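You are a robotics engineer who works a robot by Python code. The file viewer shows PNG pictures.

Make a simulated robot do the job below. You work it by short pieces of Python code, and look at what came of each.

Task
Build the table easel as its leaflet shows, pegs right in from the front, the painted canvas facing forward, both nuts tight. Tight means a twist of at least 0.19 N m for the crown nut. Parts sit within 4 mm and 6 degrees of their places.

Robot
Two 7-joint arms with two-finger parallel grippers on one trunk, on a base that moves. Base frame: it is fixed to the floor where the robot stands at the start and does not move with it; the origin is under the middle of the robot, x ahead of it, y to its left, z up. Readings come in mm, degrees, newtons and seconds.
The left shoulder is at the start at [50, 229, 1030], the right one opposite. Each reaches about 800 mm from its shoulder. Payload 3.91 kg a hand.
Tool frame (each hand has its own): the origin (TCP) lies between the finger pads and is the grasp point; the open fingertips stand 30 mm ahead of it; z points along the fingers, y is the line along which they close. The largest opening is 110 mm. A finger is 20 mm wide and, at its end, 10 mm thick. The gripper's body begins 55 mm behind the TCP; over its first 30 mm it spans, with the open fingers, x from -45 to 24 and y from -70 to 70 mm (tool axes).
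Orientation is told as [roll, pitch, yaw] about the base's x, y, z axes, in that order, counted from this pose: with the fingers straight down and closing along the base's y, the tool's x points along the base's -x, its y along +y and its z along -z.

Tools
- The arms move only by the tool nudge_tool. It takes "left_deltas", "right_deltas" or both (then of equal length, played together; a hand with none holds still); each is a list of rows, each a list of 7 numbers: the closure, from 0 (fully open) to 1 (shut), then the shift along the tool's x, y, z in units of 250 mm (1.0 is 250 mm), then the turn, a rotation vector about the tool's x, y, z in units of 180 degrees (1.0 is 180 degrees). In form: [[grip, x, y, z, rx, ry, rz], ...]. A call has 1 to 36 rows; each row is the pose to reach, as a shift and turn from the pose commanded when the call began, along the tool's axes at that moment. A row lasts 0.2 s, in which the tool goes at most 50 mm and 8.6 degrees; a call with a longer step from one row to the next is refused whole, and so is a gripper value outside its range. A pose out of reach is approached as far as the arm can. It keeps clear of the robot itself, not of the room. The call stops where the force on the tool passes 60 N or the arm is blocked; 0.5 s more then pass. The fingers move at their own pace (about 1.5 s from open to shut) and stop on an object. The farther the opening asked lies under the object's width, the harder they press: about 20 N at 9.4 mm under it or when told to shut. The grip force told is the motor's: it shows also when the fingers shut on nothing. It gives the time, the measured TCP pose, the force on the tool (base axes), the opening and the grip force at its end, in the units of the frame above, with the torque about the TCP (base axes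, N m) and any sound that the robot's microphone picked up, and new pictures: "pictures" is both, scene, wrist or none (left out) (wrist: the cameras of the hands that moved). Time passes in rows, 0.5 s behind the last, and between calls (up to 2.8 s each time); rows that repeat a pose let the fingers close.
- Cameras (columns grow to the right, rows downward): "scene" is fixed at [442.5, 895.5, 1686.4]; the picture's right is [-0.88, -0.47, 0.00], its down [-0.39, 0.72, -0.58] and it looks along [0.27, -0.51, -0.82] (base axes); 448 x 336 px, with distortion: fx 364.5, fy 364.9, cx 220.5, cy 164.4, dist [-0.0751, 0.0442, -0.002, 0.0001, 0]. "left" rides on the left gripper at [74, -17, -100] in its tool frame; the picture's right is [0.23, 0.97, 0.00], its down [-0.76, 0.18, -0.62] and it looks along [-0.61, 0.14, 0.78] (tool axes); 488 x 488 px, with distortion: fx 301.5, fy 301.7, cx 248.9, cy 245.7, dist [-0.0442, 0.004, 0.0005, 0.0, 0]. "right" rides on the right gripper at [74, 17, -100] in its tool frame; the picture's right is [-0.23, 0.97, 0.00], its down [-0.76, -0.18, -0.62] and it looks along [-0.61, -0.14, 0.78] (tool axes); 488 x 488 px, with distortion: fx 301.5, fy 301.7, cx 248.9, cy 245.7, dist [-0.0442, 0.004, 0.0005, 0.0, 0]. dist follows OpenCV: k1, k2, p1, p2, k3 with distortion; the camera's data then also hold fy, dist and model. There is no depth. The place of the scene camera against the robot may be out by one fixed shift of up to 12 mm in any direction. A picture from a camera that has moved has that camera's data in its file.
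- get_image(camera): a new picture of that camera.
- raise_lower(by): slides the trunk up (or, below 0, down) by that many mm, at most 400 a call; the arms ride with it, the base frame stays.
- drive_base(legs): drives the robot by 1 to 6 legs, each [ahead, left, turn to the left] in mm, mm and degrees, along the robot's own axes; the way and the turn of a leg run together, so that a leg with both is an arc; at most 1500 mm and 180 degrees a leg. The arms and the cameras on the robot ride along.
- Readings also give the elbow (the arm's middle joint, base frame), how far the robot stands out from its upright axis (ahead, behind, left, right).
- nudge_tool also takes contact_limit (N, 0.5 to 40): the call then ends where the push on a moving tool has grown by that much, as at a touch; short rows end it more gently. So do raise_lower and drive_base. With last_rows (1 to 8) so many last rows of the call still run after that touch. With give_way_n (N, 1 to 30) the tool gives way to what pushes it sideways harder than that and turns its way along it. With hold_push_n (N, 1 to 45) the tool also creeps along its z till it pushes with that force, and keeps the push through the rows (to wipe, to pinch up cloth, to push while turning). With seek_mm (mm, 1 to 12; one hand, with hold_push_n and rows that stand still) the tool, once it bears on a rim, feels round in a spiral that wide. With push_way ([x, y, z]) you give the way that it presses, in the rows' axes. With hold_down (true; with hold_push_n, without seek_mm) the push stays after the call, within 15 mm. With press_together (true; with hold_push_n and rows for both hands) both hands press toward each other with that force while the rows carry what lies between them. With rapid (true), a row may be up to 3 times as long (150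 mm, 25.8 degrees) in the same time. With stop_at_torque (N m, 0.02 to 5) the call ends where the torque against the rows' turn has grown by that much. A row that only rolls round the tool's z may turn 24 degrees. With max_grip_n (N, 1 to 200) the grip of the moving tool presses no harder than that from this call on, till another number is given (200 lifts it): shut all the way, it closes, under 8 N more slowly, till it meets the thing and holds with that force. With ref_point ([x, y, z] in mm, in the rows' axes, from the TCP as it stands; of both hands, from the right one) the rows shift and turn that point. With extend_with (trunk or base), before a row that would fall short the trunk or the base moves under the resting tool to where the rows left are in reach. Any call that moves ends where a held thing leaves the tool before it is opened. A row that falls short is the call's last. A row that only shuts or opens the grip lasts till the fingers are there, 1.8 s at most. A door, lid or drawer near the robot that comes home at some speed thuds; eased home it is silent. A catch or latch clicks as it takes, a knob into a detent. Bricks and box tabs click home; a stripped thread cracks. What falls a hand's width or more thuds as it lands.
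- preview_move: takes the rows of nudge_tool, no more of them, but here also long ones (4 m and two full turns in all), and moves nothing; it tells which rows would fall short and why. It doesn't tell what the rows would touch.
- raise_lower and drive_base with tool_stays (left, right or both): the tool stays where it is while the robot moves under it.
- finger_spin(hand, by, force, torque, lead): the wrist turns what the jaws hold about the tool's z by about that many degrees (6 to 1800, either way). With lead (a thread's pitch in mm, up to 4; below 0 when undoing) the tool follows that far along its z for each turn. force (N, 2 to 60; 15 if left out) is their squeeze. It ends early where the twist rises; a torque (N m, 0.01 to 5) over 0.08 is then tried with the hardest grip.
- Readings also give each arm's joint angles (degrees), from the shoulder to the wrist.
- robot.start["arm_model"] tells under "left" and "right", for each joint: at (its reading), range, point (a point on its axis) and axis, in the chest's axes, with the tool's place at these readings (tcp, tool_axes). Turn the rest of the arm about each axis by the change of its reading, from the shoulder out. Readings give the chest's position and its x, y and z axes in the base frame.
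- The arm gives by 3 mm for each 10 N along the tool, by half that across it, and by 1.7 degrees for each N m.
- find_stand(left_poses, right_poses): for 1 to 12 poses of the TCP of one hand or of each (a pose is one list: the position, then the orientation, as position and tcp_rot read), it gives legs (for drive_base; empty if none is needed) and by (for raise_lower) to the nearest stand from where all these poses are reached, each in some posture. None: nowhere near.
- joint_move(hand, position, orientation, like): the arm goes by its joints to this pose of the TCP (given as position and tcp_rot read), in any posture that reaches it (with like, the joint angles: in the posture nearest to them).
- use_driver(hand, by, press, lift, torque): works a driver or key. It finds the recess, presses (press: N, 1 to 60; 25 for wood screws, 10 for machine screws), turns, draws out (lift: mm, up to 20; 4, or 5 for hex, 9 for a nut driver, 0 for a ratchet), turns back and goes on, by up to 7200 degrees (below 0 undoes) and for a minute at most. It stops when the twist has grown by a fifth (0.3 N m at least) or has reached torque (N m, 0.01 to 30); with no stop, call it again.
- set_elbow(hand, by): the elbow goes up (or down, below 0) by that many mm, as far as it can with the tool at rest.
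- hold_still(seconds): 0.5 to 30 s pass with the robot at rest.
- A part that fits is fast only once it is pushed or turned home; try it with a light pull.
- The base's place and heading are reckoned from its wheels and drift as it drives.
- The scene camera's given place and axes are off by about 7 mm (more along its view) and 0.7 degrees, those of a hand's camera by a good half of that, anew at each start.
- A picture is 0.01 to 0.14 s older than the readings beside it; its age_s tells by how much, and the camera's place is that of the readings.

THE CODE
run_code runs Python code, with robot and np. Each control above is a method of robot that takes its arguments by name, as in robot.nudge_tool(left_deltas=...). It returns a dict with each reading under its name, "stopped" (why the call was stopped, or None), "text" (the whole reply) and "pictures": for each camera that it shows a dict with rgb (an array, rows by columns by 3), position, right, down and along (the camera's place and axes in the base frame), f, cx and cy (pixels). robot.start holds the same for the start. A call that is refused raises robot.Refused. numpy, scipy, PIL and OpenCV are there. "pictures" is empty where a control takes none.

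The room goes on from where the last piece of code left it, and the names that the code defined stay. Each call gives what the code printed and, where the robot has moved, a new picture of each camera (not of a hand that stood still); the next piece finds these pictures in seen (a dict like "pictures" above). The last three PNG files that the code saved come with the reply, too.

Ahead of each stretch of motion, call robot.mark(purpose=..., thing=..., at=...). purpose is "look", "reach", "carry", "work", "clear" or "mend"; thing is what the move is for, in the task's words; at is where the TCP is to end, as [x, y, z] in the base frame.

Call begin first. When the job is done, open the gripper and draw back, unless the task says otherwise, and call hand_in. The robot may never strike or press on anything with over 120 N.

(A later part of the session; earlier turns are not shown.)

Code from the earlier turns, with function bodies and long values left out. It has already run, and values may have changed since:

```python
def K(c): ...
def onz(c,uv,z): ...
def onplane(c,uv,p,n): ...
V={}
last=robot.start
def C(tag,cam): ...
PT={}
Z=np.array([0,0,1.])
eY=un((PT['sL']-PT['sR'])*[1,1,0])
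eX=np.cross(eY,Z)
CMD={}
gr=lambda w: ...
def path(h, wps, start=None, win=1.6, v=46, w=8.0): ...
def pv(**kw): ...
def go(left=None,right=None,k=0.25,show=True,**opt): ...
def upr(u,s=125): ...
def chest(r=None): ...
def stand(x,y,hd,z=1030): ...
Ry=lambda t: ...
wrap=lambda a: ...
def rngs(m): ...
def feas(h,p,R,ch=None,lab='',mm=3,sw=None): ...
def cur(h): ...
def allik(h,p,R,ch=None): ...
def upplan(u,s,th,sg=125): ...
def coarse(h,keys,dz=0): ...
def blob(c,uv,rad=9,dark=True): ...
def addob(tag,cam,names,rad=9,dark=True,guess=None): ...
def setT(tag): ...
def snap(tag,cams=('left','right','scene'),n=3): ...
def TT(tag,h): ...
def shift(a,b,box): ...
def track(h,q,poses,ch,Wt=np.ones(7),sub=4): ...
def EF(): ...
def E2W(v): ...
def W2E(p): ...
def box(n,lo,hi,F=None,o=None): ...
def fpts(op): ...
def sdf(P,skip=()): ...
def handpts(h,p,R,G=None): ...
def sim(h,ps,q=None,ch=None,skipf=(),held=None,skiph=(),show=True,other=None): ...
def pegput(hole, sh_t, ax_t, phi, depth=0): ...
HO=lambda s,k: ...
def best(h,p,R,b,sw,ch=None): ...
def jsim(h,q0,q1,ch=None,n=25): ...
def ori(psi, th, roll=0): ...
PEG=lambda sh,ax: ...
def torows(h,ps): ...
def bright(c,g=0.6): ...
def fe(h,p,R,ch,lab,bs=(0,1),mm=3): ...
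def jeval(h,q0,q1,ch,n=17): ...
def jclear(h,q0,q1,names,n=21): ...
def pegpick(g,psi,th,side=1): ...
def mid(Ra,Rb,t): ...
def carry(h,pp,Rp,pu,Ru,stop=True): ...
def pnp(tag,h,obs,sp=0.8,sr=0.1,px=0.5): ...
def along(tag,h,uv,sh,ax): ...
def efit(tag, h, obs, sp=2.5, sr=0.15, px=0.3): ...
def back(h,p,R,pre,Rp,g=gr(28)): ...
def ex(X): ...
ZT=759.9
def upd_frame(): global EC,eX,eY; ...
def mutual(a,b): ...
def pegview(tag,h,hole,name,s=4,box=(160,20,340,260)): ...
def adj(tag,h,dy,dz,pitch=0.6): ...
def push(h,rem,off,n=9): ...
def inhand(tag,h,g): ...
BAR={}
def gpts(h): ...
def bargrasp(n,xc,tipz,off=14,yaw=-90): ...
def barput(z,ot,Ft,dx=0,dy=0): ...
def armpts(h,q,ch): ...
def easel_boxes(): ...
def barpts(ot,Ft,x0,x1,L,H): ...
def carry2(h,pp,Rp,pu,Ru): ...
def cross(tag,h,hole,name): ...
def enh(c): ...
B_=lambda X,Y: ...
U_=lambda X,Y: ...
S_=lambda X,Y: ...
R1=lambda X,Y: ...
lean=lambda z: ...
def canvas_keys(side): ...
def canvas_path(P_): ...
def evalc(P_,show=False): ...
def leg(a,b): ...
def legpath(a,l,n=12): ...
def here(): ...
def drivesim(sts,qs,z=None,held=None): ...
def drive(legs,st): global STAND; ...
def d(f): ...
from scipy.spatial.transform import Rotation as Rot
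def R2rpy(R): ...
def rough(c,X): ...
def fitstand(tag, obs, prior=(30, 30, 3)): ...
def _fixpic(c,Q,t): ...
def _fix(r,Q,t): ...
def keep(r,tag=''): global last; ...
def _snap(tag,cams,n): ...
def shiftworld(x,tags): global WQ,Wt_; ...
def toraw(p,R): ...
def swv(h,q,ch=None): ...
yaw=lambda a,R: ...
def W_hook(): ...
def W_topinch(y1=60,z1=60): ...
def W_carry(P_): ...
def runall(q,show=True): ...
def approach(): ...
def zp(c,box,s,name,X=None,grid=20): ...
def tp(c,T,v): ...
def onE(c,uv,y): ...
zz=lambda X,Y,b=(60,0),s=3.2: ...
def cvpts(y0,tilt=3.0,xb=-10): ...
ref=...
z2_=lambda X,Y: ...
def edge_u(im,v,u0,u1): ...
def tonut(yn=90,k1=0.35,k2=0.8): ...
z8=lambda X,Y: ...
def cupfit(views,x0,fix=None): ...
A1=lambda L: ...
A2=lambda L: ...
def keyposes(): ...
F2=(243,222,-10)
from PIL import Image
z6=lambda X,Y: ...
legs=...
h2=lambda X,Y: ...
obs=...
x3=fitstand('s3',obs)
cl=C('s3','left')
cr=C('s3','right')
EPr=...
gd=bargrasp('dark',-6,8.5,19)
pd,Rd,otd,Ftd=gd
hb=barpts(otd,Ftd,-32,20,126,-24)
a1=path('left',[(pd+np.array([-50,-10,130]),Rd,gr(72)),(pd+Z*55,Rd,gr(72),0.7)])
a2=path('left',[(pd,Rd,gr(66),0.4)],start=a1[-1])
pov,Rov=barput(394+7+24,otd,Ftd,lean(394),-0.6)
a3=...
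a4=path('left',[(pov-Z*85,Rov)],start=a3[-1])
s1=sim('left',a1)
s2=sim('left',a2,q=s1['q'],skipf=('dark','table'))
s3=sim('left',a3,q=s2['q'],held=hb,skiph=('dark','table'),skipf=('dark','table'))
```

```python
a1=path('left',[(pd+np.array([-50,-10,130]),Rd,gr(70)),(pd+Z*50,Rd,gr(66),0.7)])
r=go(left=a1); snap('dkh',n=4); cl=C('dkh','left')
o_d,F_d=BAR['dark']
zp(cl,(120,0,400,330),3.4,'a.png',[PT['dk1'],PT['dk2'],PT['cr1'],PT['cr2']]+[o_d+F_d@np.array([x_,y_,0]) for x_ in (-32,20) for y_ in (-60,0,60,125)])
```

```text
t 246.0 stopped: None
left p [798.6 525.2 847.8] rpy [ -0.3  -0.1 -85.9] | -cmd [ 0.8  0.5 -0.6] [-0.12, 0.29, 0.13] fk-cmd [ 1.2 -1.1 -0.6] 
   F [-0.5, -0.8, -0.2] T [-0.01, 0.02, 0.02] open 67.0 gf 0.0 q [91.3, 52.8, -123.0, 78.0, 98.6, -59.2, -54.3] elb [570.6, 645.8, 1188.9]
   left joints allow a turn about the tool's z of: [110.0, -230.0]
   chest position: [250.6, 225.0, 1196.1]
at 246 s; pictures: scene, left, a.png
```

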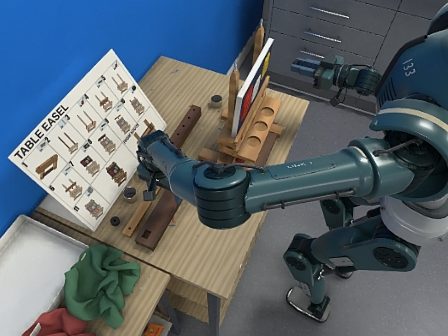

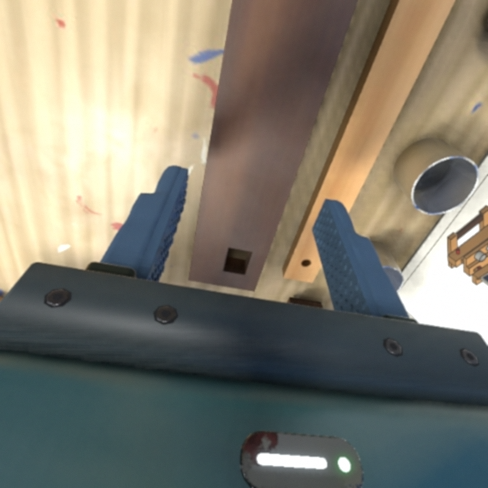

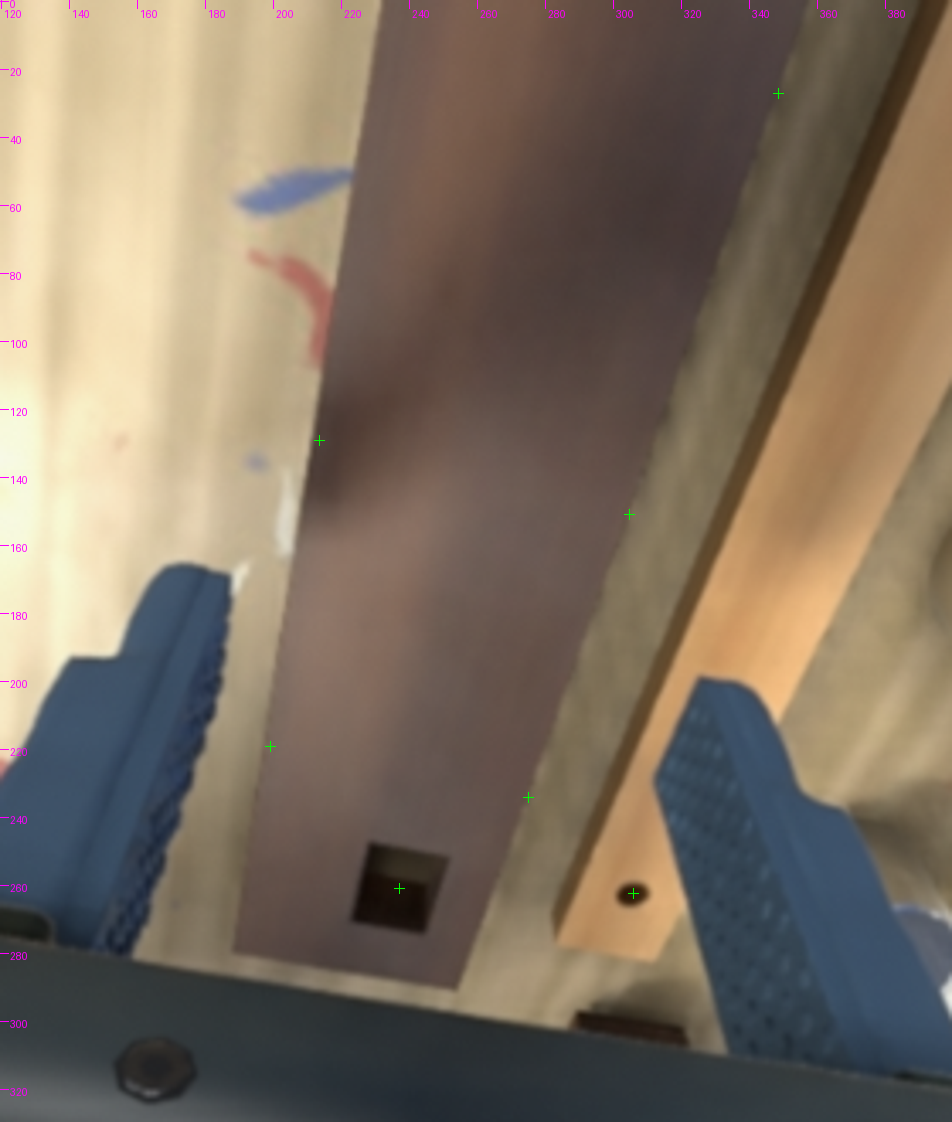

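```python
r=go(left=path('left',[(pd+Z*14,Rd,gr(62),0.5),(pd,Rd,gr(62),0.2)]),show=False)
r=go(left=[(CMD['left'][0],CMD['left'][1],1.0)]); snap('dkg',n=4); cl=C('dkg','left'); T_=TT('dkg','left')
zp(cl,(120,0,400,330),3.4,'a.png',[PT['dk1'],PT['cr1']]+[o_d+F_d@np.array([x_,y_,0]) for x_ in (-32,20) for y_ in (-60,-30,0,30,60)])
cb=C('dkh','left'); zp(cb,(378,120,488,230),8,'b.png')
```

```text
t 248.4 stopped: None
left p [799.1 524.5 797.7] rpy [  0.    0.2 -86. ] | -cmd [ 1.  -0.1 -0.6] [0.16, 0.03, 0.02] fk-cmd [-0.1 -0.3 -0.6] 
   F [0.1, 0.5, 0.2] T [0.03, -0.0, -0.03] open 52.6 gf 20.6 q [83.8, 49.7, -122.0, 72.5, 98.0, -53.9, -55.3] elb [579.4, 630.1, 1163.5]
   left joints allow a turn about the tool's z of: [110.0, -230.0]
   chest position: [250.6, 225.0, 1196.1]
at 248 s; pictures: scene, left, a.png, b.png
```

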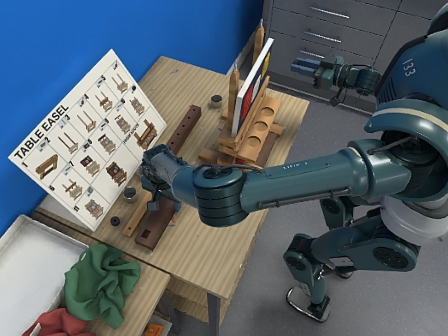

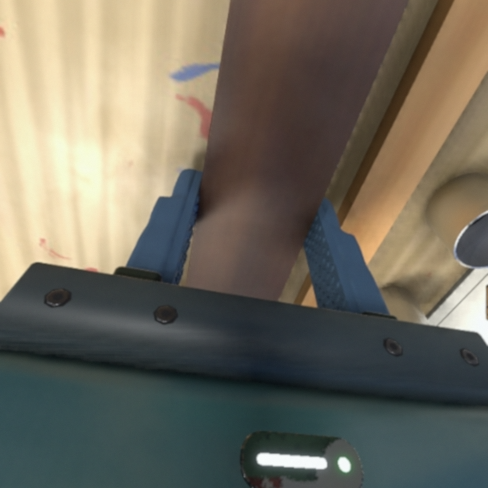

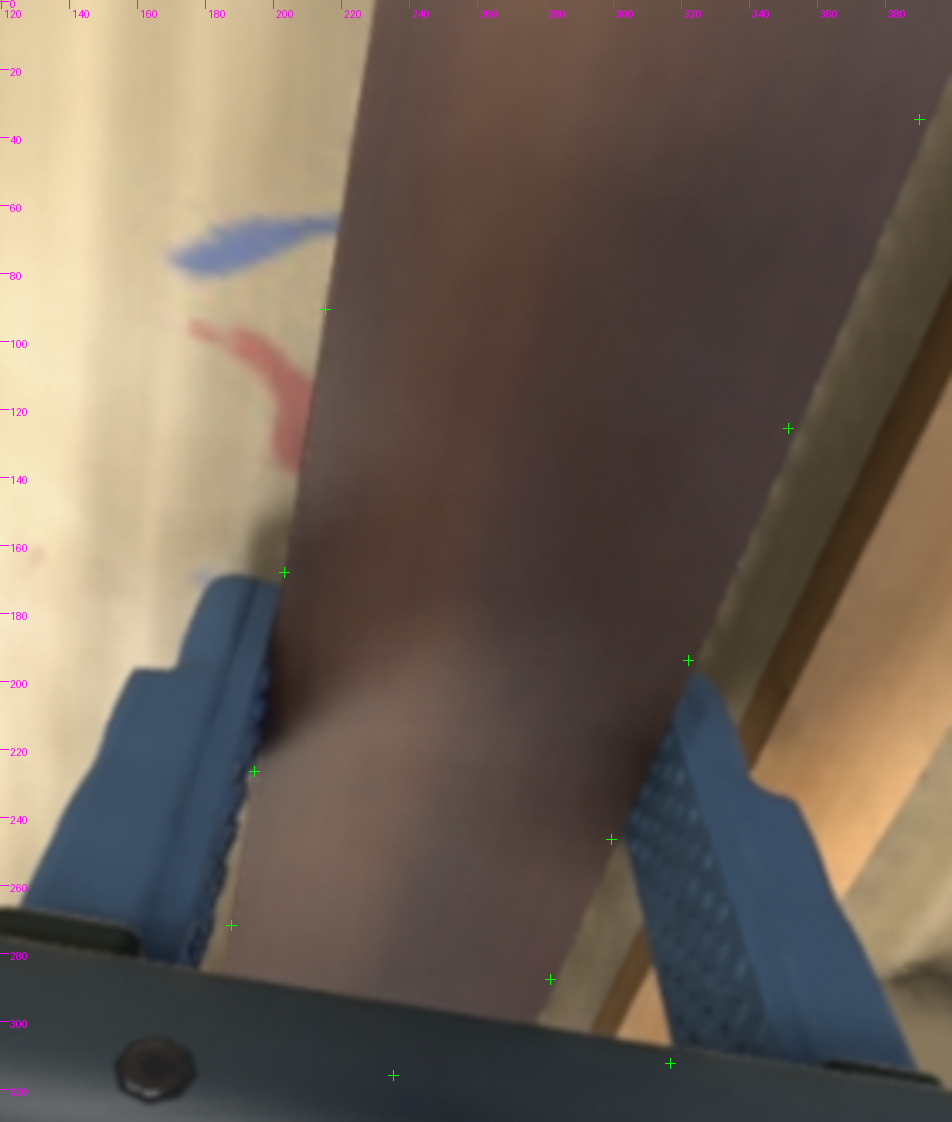

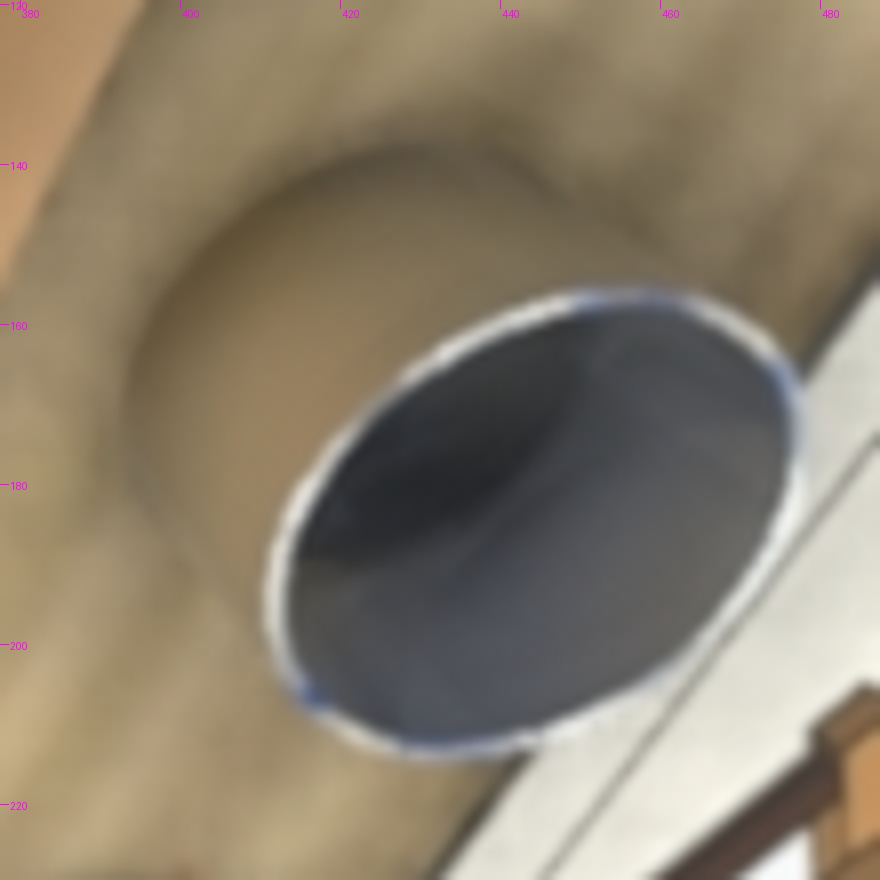

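```python
zb=lambda X,Y:zz(X,Y,(120,0),3.4)
cupB=cupfit([(cb,[zz(X,Y,(378,120),8) for X,Y in ((264,600),(295,485),(390,378),(500,315),(630,286),(745,315),(803,400),(800,510),(740,615),(650,692),(540,745),(430,758),(320,722))],[zz(X,Y,(378,120),8) for X,Y in ((122,430),(150,320),(230,225),(330,165),(430,142))])],[915,470,19,32,18.4],fix=np.array([19.1,32,18.4]))
PT['cupB']=np.r_[cupB[:2],ZT+32]
def inbar(c,uvs,o,F): return np.array([F.T@(onz(c,uv,o[2])-o) for uv in uvs])
Lf=inbar(cl,[zb(*t_) for t_ in ((375,0),(328,310),(287,570),(226,970))],o_d,F_d); Rr=inbar(cl,[zb(*t_) for t_ in ((952,75),(796,428),(697,660),(540,1022))],o_d,F_d)
print(Lf.round(1),Rr.round(1)); print('TCP in bar',(F_d.T@(T_[0]-o_d)).round(2),np.degrees(Rot.from_matrix(T_[1]@Rd.T).as_rotvec()).round(2))
```

```text
cup [907.6 553.4  19.3  31.9  18.3] rms 0.33
[[-32.1  56.5   0. ]
 [-31.8  30.    0. ]
 [-31.8   0.4   0. ]
 [-31.8 -70.1   0. ]] [[ 21.3  64.    0. ]
 [ 20.8  30.3   0. ]
 [ 21.    0.4   0. ]
 [ 21.3 -70.4   0. ]]
TCP in bar [ -5.5 -19.2  13.7] [0.1 0.  0.1]
at 248 s; pictures: none, as the robot has not moved
```

```python
PT['cupC']=PT.pop('cupB')
Ftd=Rd.T@F_d; otd=Ftd@np.array([5.8,19.2,-13.7])
hb=barpts(otd,Ftd,-32,21,126,-24)
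p_,R_=CMD['left']
pov,Rov=barput(394+7+24,otd,Ftd,-2.9,-0.6)
a3=path('left',[(p_+Z*30,Rd,1,0.5),(np.array([745,520,pov[2]-30]),Rd),(np.array([722,470,pov[2]+10]),Rov),(pov+Z*10+eY*30,Rov),(pov,Rov,None,0.3)])
hE=np.degrees(np.arctan2(eX[1],eX[0])); Rpu=ori(hE,90); ppu=E2W((-26.6-31.6-28,0,236))
pr,Rr_=CMD['right']
b3=path('right',[(E2W((-115,-60,228)),mid(Rr_,Rpu,0.7),None,0.4),(ppu,Rpu,None,0.3)])
s3=sim('left',a3,held=hb,skiph=('dark','table'),skipf=('dark','table')); sr=sim('right',b3); print(mutual(a3,b3))
r=pv(left=a3,right=b3)
if 'every row' in r['text']:
    robot.mark(purpose='carry',thing='clamp bar',at=toraw(*barput(342,otd,Ftd,-3,-0.6))[0])
    r=go(left=a3,right=b3); snap('dko',n=4); cl=C('dko','left'); T_=TT('dko','left'); cr=C('dko','right')
    barW=lambda T,ot,Ft,v:T[0]+T[1]@(ot+Ft@np.array(v,float))
    zp(cl,(120,0,400,330),3.4,'a.png',[barW(T_,otd,Ftd,(x_,y_,0)) for x_ in (-32.2,20.7) for y_ in (-60,-30,0,30,60)])
    zp(cr,(0,0,488,360),2.2,'b.png',[E2W((-31.5,y_,z_)) for y_ in (-120.4,119.6) for z_ in (200,250,300)])
    cs=C('dko','scene'); zp(cs,(200,0,300,150),7,'c.png',ref+[barW(T_,otd,Ftd,(0,y_,0)) for y_ in (-90,90)])
```

```text
left 20 rows err 0.0 margin 11 (j6 row 10) arm (163.1, 'ledgeOn', 6, 0) hand (69.3, 'cupBC', 132, 0) fing (24.6, 'stL', 18, 14) held (6.0, 'stR', 321, 19) qend [124, 18, -104, 81, 122, -93, -15]
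right 14 rows err 0.0 margin 8 (j4 row 0) arm (205.7, 'trayShelf', 6, 13) hand (96.4, 'trayShelf', 148, 13) fing (16.2, 'canvas', 0, 13) held None qend [-17, -9, -46, 119, -66, -31, 43]
164.0
20 rows: every row is in reach
t 253.3 stopped: None
left p [ 713.6  204.2 1197.9] rpy [  0.2   0.  -85.2] | -cmd [-1.3  1.1 -0.7] [0.02, -0.2, -0.44] fk-cmd [-0.8  1.   0.8] 
   F [0.2, -0.3, -1.5] T [-0.04, -0.01, -0.03] open 52.6 gf 19.7 q [125.0, 17.9, -104.6, 81.6, 122.9, -92.4, -15.7] elb [590.8, 477.7, 1366.0]
right p [635.6 215.8 994.5] rpy [-34.7 -89.8  39.9] | -cmd [-0.3  0.  -1.4] [-0.13, 0.15, -0.04] fk-cmd [ 0.2 -0.1 -0.5] 
   F [-0.2, 0.9, -0.2] T [-0.01, -0.04, -0.03] open 24.0 gf 19.9 q [10.3, 9.7, -67.3, 119.0, -61.7, -61.2, 62.9] elb [317.3, -51.8, 894.7]
   left joints allow a turn about the tool's z of: [160.0, -210.0]
   right joints allow a turn about the tool's z of: [0.0, -320.0]
   chest position: [250.7, 225.1, 1196.8]
at 253 s; pictures: scene, right, left, a.png, b.png, c.png
```

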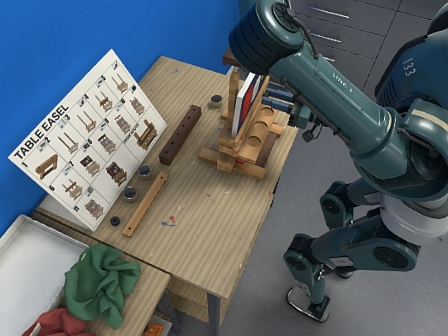

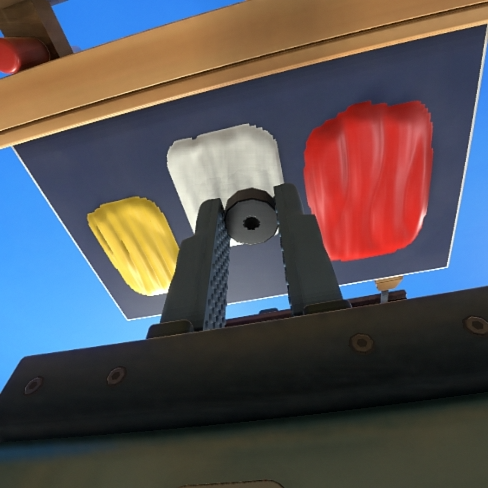

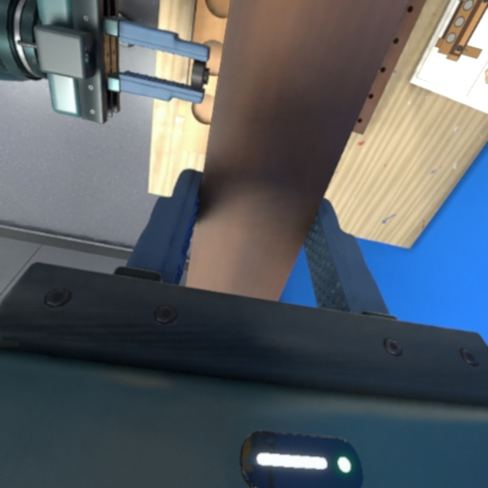

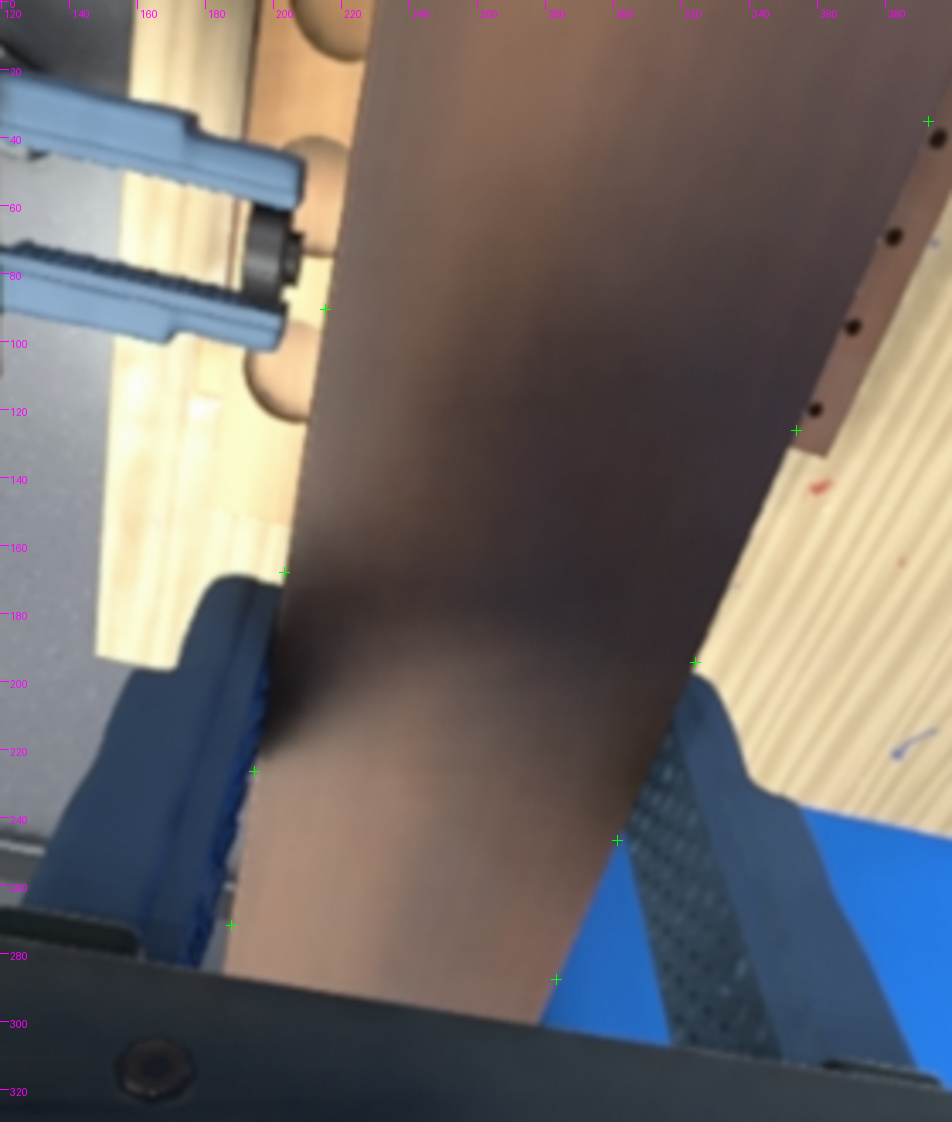

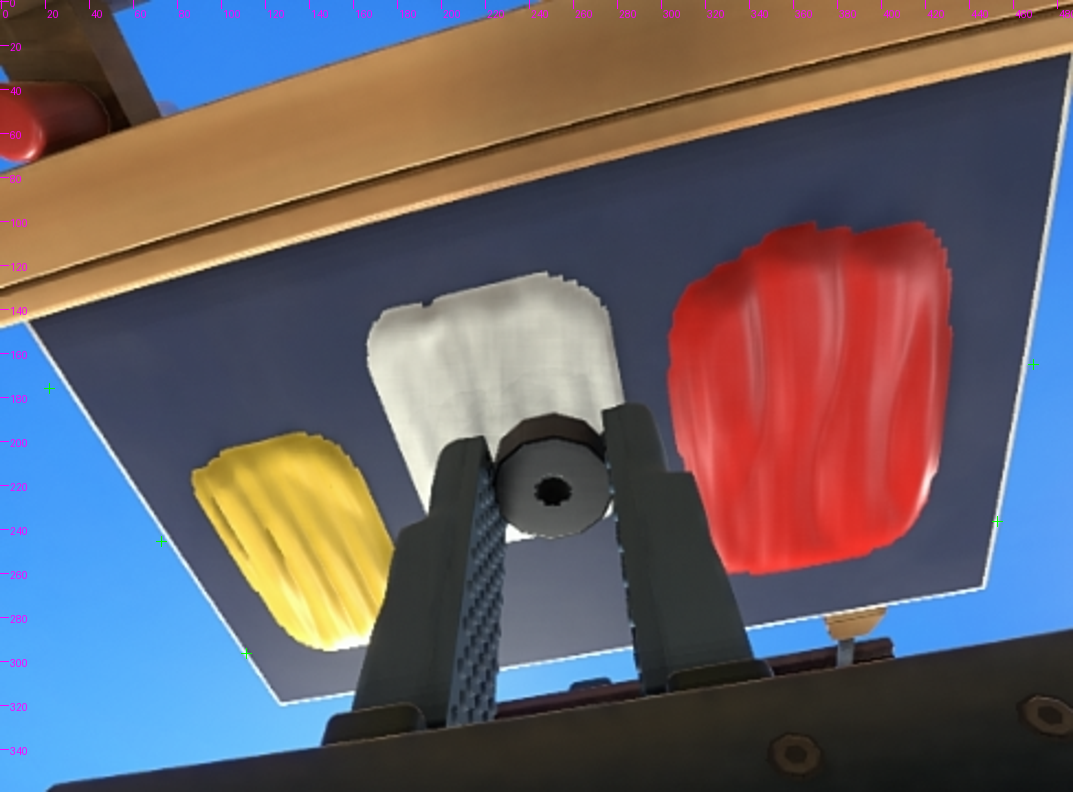

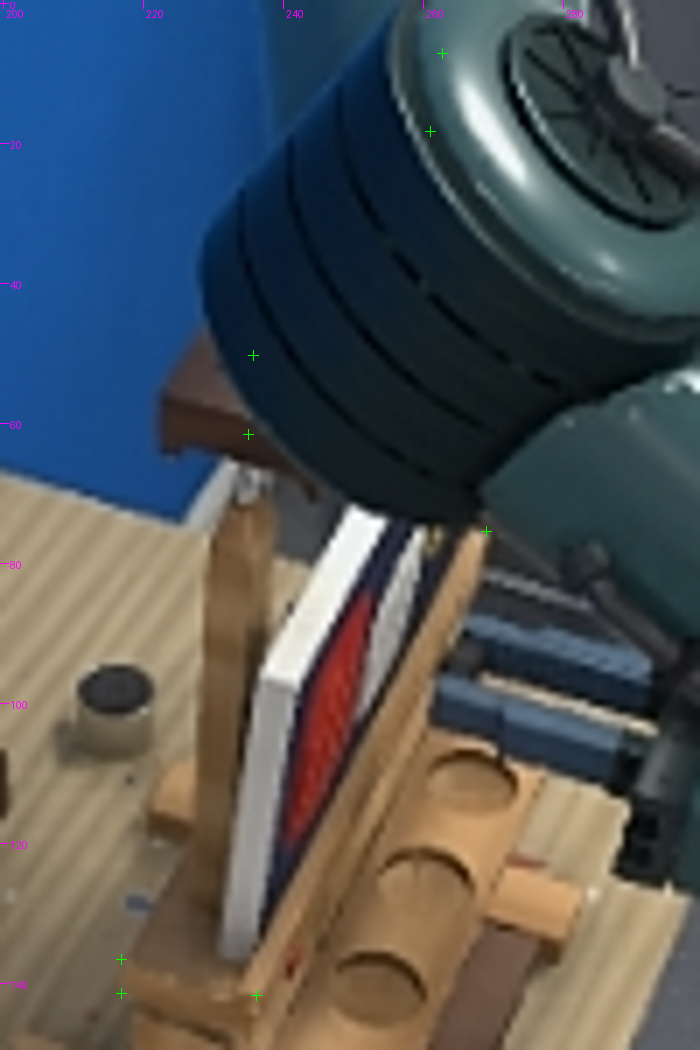

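```python
def onEx(c,uv,x): return W2E(onplane(c,uv,E2W((x,0,0)),eX)).round(1)
cb=C('dkh','left'); print('bar right end',inbar(cb,[zb(232,952),zb(460,990)],o_d,F_d).round(1),'mortise',inbar(cb,[zb(370,843),zb(450,857),zb(351,920),zb(427,935)],o_d,F_d).round(1))
z22=lambda X,Y:zz(X,Y,(0,0),2.2)
for x_ in (-36,-37.5,-39): print(x_,'top corners',onEx(cr,z22(280,705),x_),onEx(cr,z22(986,589),x_))
print('foot',onEx(cr,z22(25,320),-29),onEx(cr,z22(1073,52),-29))
zp(cr,(350,255,430,315),12,'a.png',[E2W((-2.9,89.4,z_)) for z_ in (370,394)]+[barW(T_,otd,Ftd,(x_,y_,z_)) for x_,z_ in ((-32,-24),(21,-24),(21,-16)) for y_ in (90,118)])
```

```text
bar right end [[ -33.4 -117.8    0. ]
 [  20.2 -117.8    0. ]] mortise [[  -8.7  -79.     0. ]
 [   8.4  -78.8    0. ]
 [  -8.7 -101.6    0. ]
 [   8.7 -102.1    0. ]]
-36 top corners [ -36.  -118.   322.7] [-36.  118.  322.6]
-37.5 top corners [ -37.5 -116.7  321.1] [-37.5 116.9 321. ]
-39 top corners [ -39.  -115.3  319.4] [-39.  115.9 319.3]
foot [ -29.  -116.7  183.8] [-29.  116.3 183.9]
at 253 s; pictures: a.png
```

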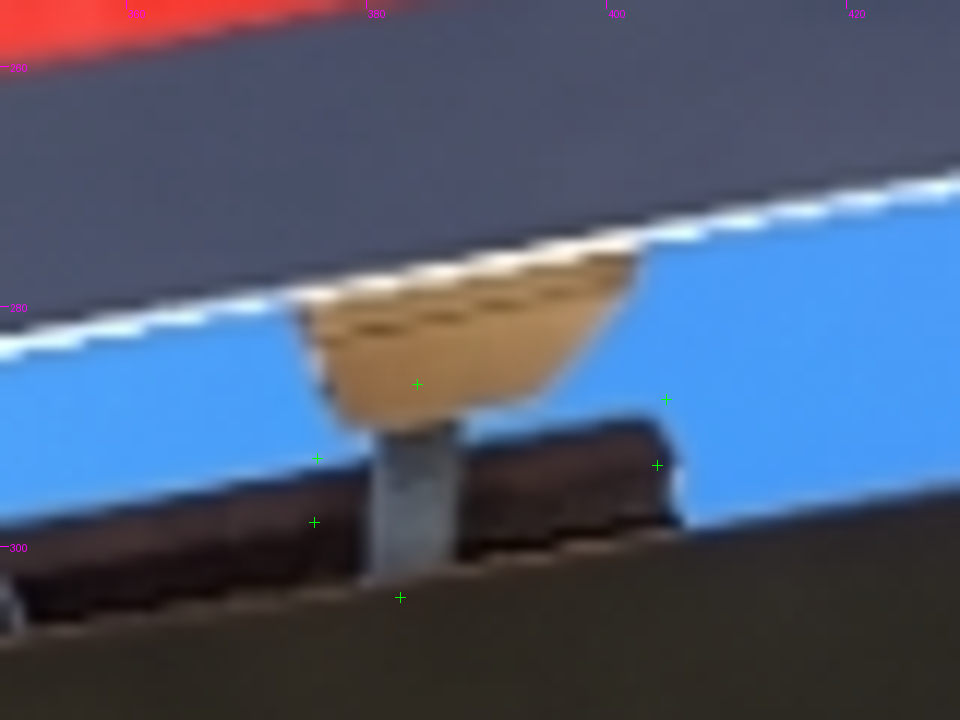

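```python
pm,Rm_=barput(358,otd,Ftd,-2.6,-0.6)
r=go(left=path('left',[(pov-Z*20,Rov,None,0.25),(pm,Rm_,None,0.25)]),contact_limit=5)
snap('dkm',n=4); T_=TT('dkm','left'); cr=C('dkm','right'); print(W2E(barW(T_,otd,Ftd,(0,0,0))))
zp(cr,(100,200,480,340),3,'a.png')
cs=C('dkm','scene'); zp(cs,(200,30,300,150),8,'c.png')
```

```text
t 256.4 stopped: None
left p [ 714.7  202.6 1131.1] rpy [  0.2   0.  -84.6] | -cmd [-0.5 -0.6 -0.5] [0.02, -0.2, 0.16] fk-cmd [-0.8 -0.  -0. ] 
   F [-0.5, -0.6, -1.7] T [-0.04, 0.0, -0.02] open 52.6 gf 19.9 q [119.9, 19.2, -107.8, 88.0, 118.4, -84.6, -12.3] elb [604.1, 484.9, 1337.7]
   left joints allow a turn about the tool's z of: [160.0, -210.0]
   chest position: [250.7, 225.1, 1196.1]
[ -3.2  -0.8 357.8]
at 256 s; pictures: scene, left, a.png, c.png
```

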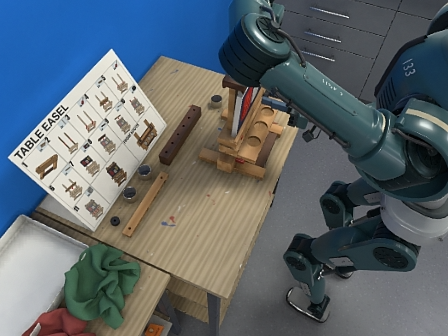

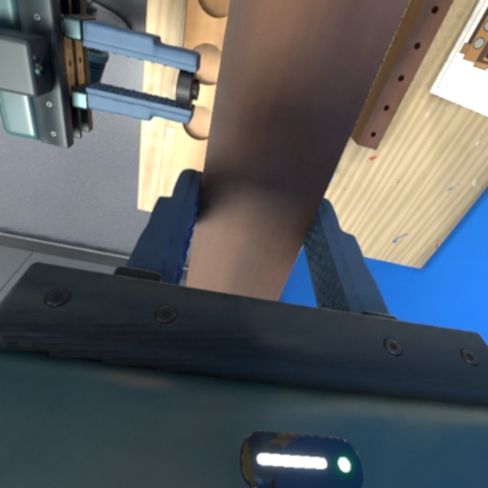

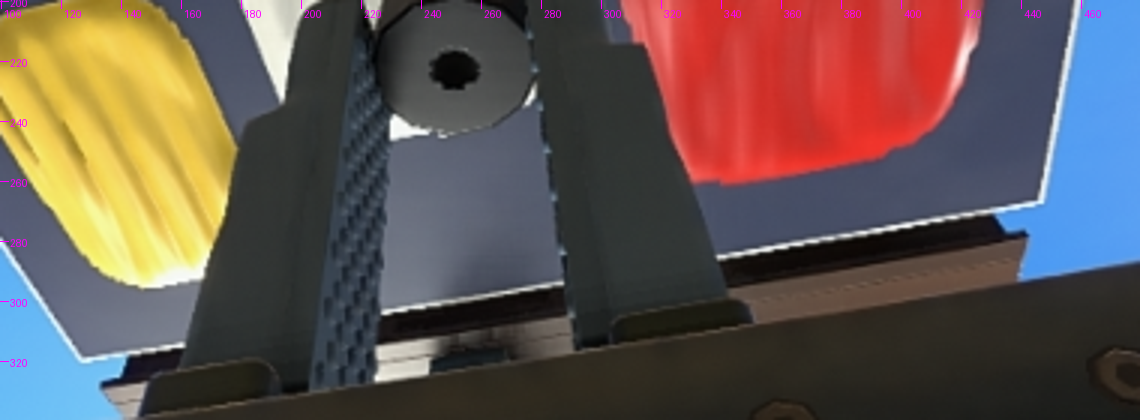

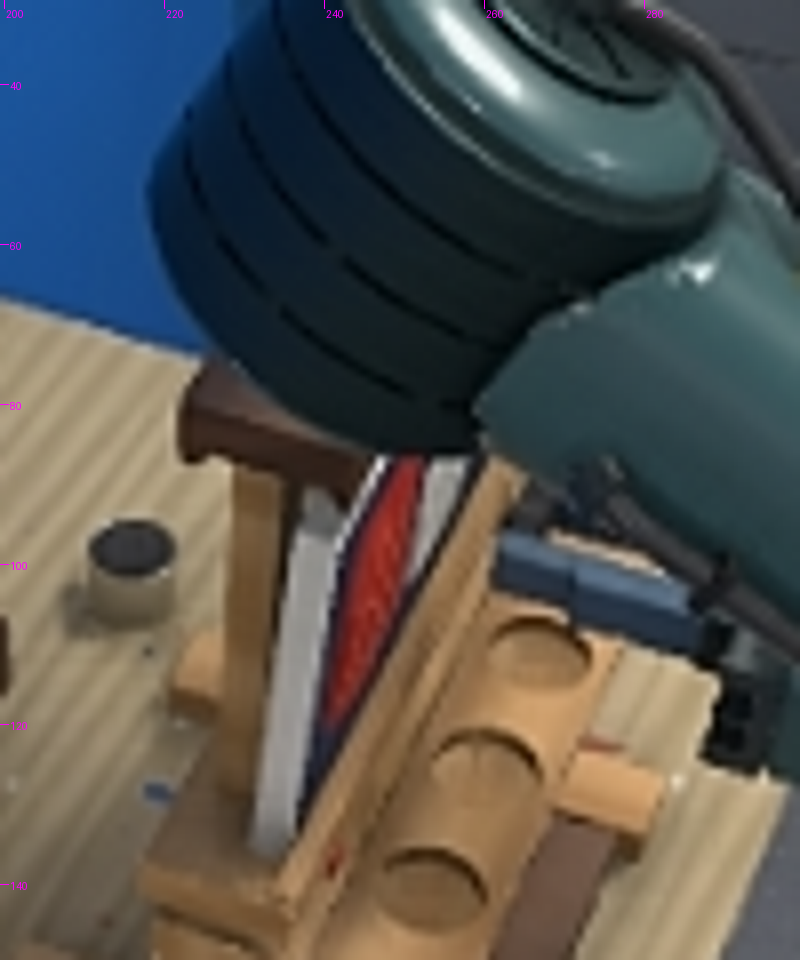

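```python
ppf=E2W((-58.6,0,236))
robot.mark(purpose='work',thing='canvas: hold it back against the uprights',at=toraw(ppf,Rpu)[0])
r=go(right=path('right',[(ppf-eX*11,Rpu,None,0.11),(ppf,Rpu,None,0.035)]),contact_limit=3)
snap('pu1',n=6); cr=C('pu1','right'); T_=TT('pu1','right'); print(W2E(T_[0]), last['left_ft_force'])
zp(cr,(0,0,488,360),2.2,'a.png')
cs=C('pu1','scene'); zp(cs,(200,70,270,150),12,'c.png',cvpts(0,0.46,-9.1))
```

```text
t 259.1 stopped: None
right p [663.  217.8 994.9] rpy [-28.3 -89.7  33.7] | -cmd [-0.4 -0.5 -1. ] [-0.17, 0.25, 0.16] fk-cmd [-0.8  0.  -0.2] 
   F [0.2, 0.8, -0.7] T [-0.03, 0.0, -0.06] open 24.0 gf 20.4 q [13.1, 7.9, -64.9, 115.4, -58.6, -59.2, 62.8] elb [333.5, -47.1, 895.4]
   right joints allow a turn about the tool's z of: [20.0, -320.0]
   chest position: [250.7, 225.1, 1196.1]
[-58.8   0.1 235.4] [-0.7, -1.1, -1.2]
at 259 s; pictures: scene, right, a.png, c.png
```

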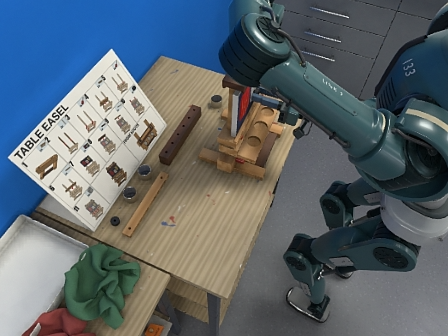

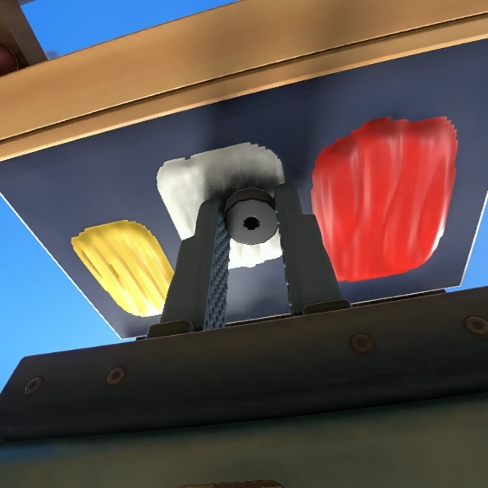

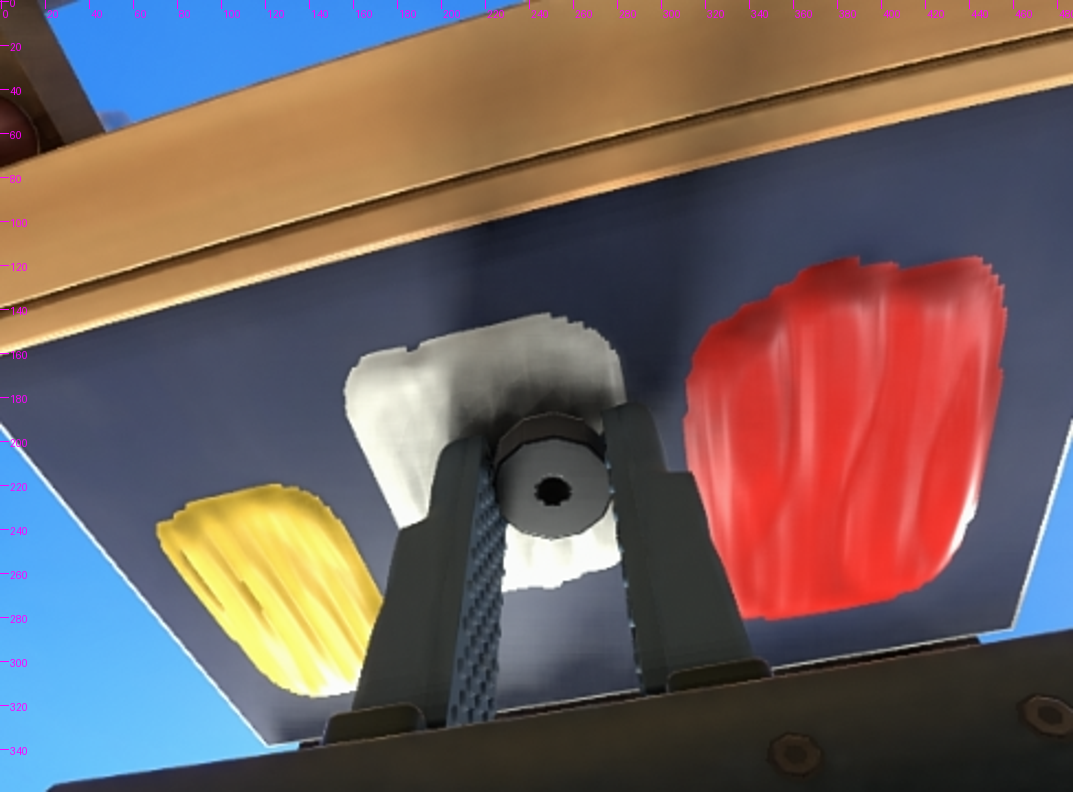

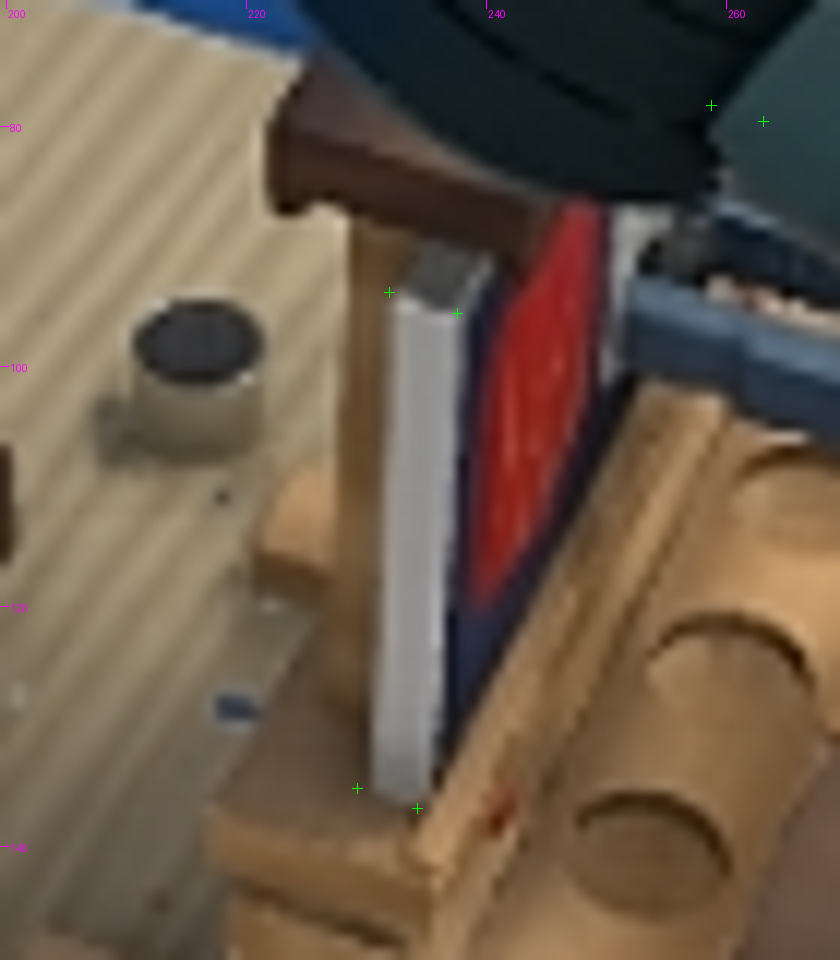

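```python
for x_ in (-24,-26,-28): print(x_,'top corners',onEx(cr,z22(267,747),x_),onEx(cr,z22(1014,630),x_))
p_,R_=CMD['right']
r=go(right=[(p_+eX*k_,Rpu,1.0) for k_ in (0.4,0.8,1.2,1.6,2.0,2.4,2.4,2.4)],contact_limit=3,k=0)
snap('pu2',n=6); cr=C('pu2','right'); T_=TT('pu2','right'); print(W2E(T_[0]), last['left_ft_force'])
zp(cr,(0,0,488,360),2.2,'a.png')
cs=C('pu2','scene'); zp(cs,(200,70,270,150),12,'c.png',cvpts(0,0.46,-9.1))
```

```text
-24 top corners [ -24.  -118.8  324.8] [-24.  118.4 325. ]
-26 top corners [ -26.  -116.8  322.3] [-26.  116.9 322.5]
-28 top corners [ -28.  -114.8  319.8] [-28.  115.3 320. ]
t 261.2 stopped: stopped in row 8 (right hand): the force on the tool changed by as much as was asked; the commanded pose now lies on the row's line, as far along as the tool got
right p [664.8 218.2 996.8] rpy [-41.3 -89.9  46.7] | -cmd [-0.9 -0.2  1. ] [-0.07, 0.07, 0.16] fk-cmd [-1.4 -0.5  0. ] 
   F [-2.4, -0.1, 0.6] T [-0.01, 0.02, 0.0] open 24.0 gf 20.2 q [13.2, 7.8, -64.7, 115.2, -58.5, -59.1, 62.7] elb [337.8, -46.8, 896.4]
   right joints allow a turn about the tool's z of: [20.0, -320.0]
   chest position: [250.7, 225.1, 1196.1]
   stopped in row 8 (right hand): the force on the tool changed by as much as was asked; the commanded pose now lies on the row's line, as far along as the tool got
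[-57.6  -0.2 236.5] [0.5, -0.0, -1.7]
at 261 s; pictures: scene, right, a.png, c.png
```

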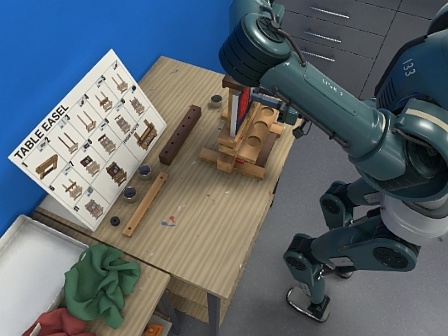

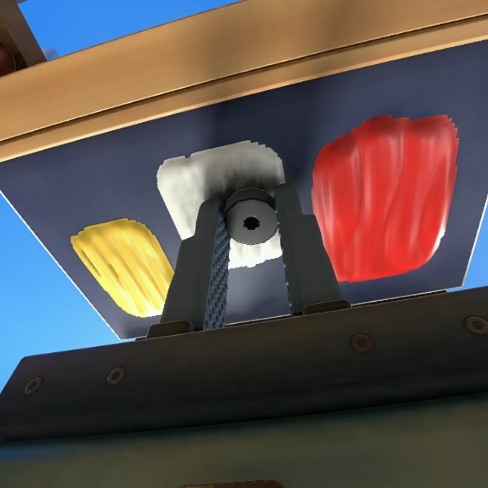

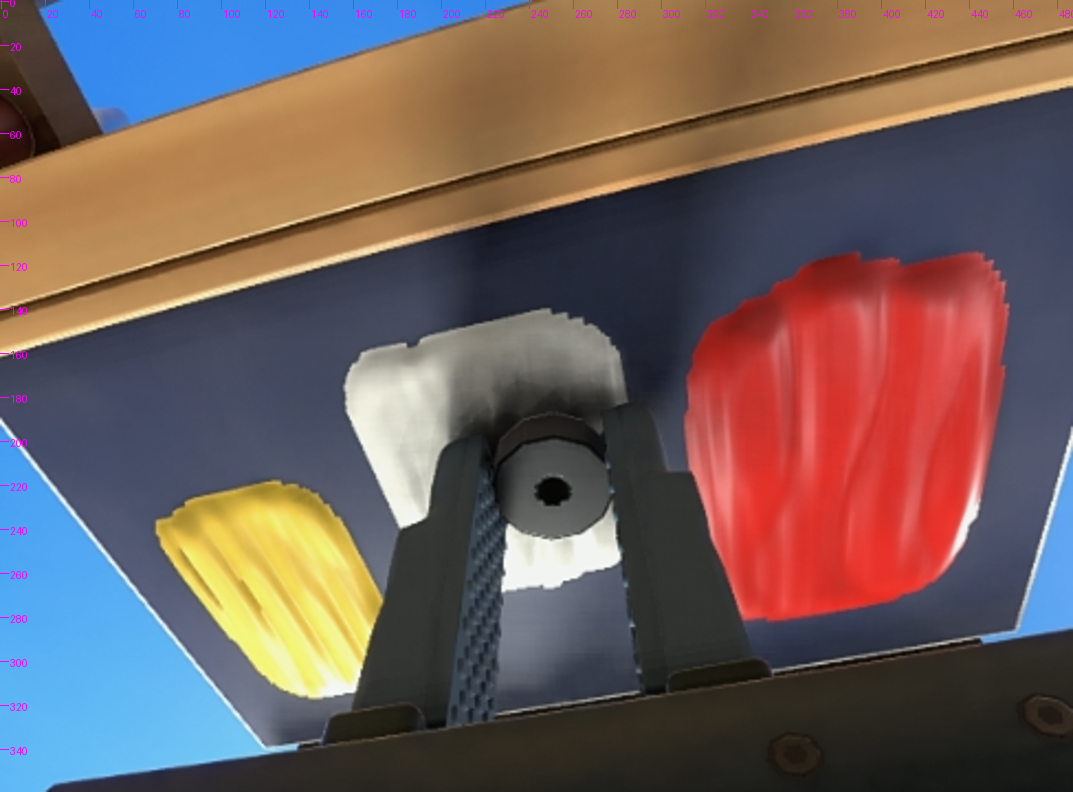

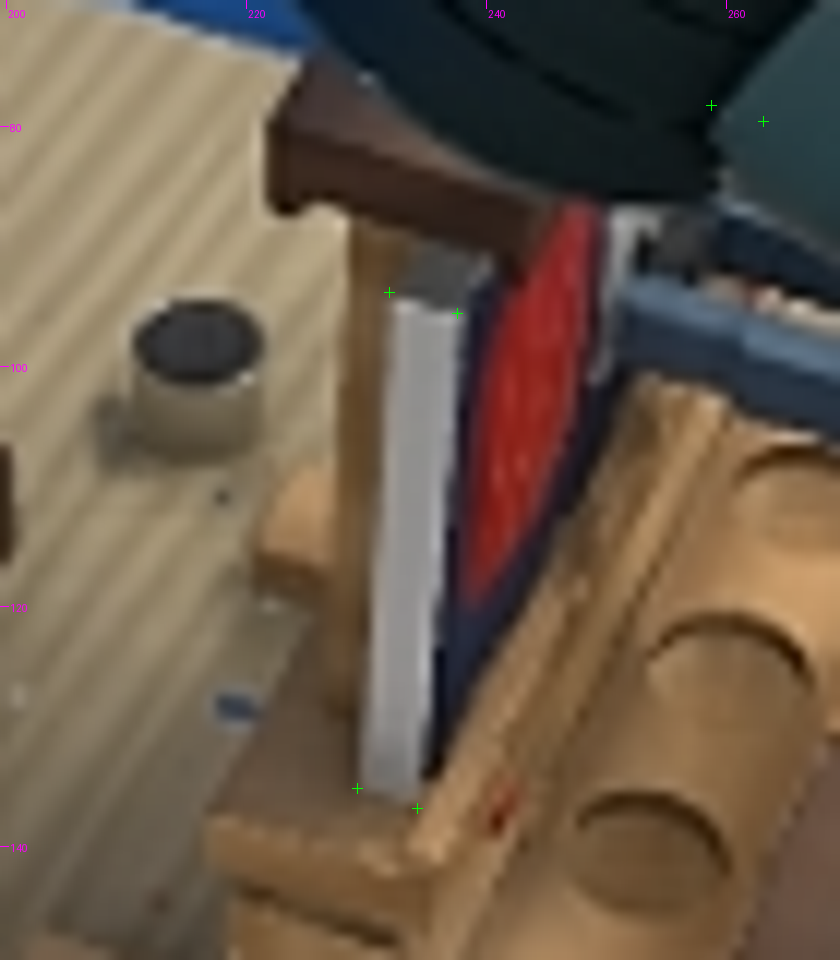

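```python
pe_,Re_=barput(339.0,otd,Ftd,-2.5,-0.6)
p_,R_=CMD['right']
robot.mark(purpose='carry',thing='clamp bar',at=toraw(pe_,Re_)[0])
al=path('left',[(pe_+Z*6,Re_,None,0.1),(pe_,Re_,None,0.04)])
r=go(left=al,right=[(p_-eX*0.7,R_,1.0)],contact_limit=4)
snap('dkd',n=6); T_=TT('dkd','left'); print(W2E(barW(T_,otd,Ftd,(0,0,0))))
cr=C('dkd','right'); zp(cr,(100,230,480,350),3,'a.png')
cs=C('dkd','scene'); zp(cs,(200,70,270,150),12,'c.png',cvpts(0,0.46,-9.1))
```

```text
t 263.2 stopped: stopped in row 8 (left hand): the force on the tool changed by as much as was asked; the commanded pose now lies on the row's line, as far along as the tool got
left p [ 716.1  203.3 1115.9] rpy [  0.2   0.1 -84.6] | -cmd [0.8 0.1 3.3] [0.12, -0.19, 0.16] fk-cmd [ 0.3 -0.2  4.8] 
   F [0.3, 0.1, -0.2] T [0.1, -0.0, 0.02] open 52.6 gf 19.6 q [118.5, 19.2, -108.3, 88.7, 116.9, -83.4, -11.8] elb [610.7, 484.1, 1333.9]
right p [664.6 218.2 996.7] rpy [-37.8 -89.9  43.3] | -cmd [0.8 0.2 0.4] [0.02, -0.03, 0.13] fk-cmd [ 0.3 -0.2 -0.4] 
   F [-0.5, 0.3, -0.5] T [0.01, -0.0, 0.01] open 24.0 gf 19.8 q [13.2, 7.8, -64.7, 115.2, -58.5, -59.1, 62.7] elb [337.8, -46.8, 896.4]
   left joints allow a turn about the tool's z of: [160.0, -200.0]
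   right joints allow a turn about the tool's z of: [20.0, -320.0]
   chest position: [250.5, 225.0, 1196.1]
   stopped in row 8 (left hand): the force on the tool changed by as much as was asked; the commanded pose now lies on the row's line, as far along as the tool got
[ -2.1  -0.7 342.9]
at 263 s; pictures: scene, right, left, a.png, c.png
```

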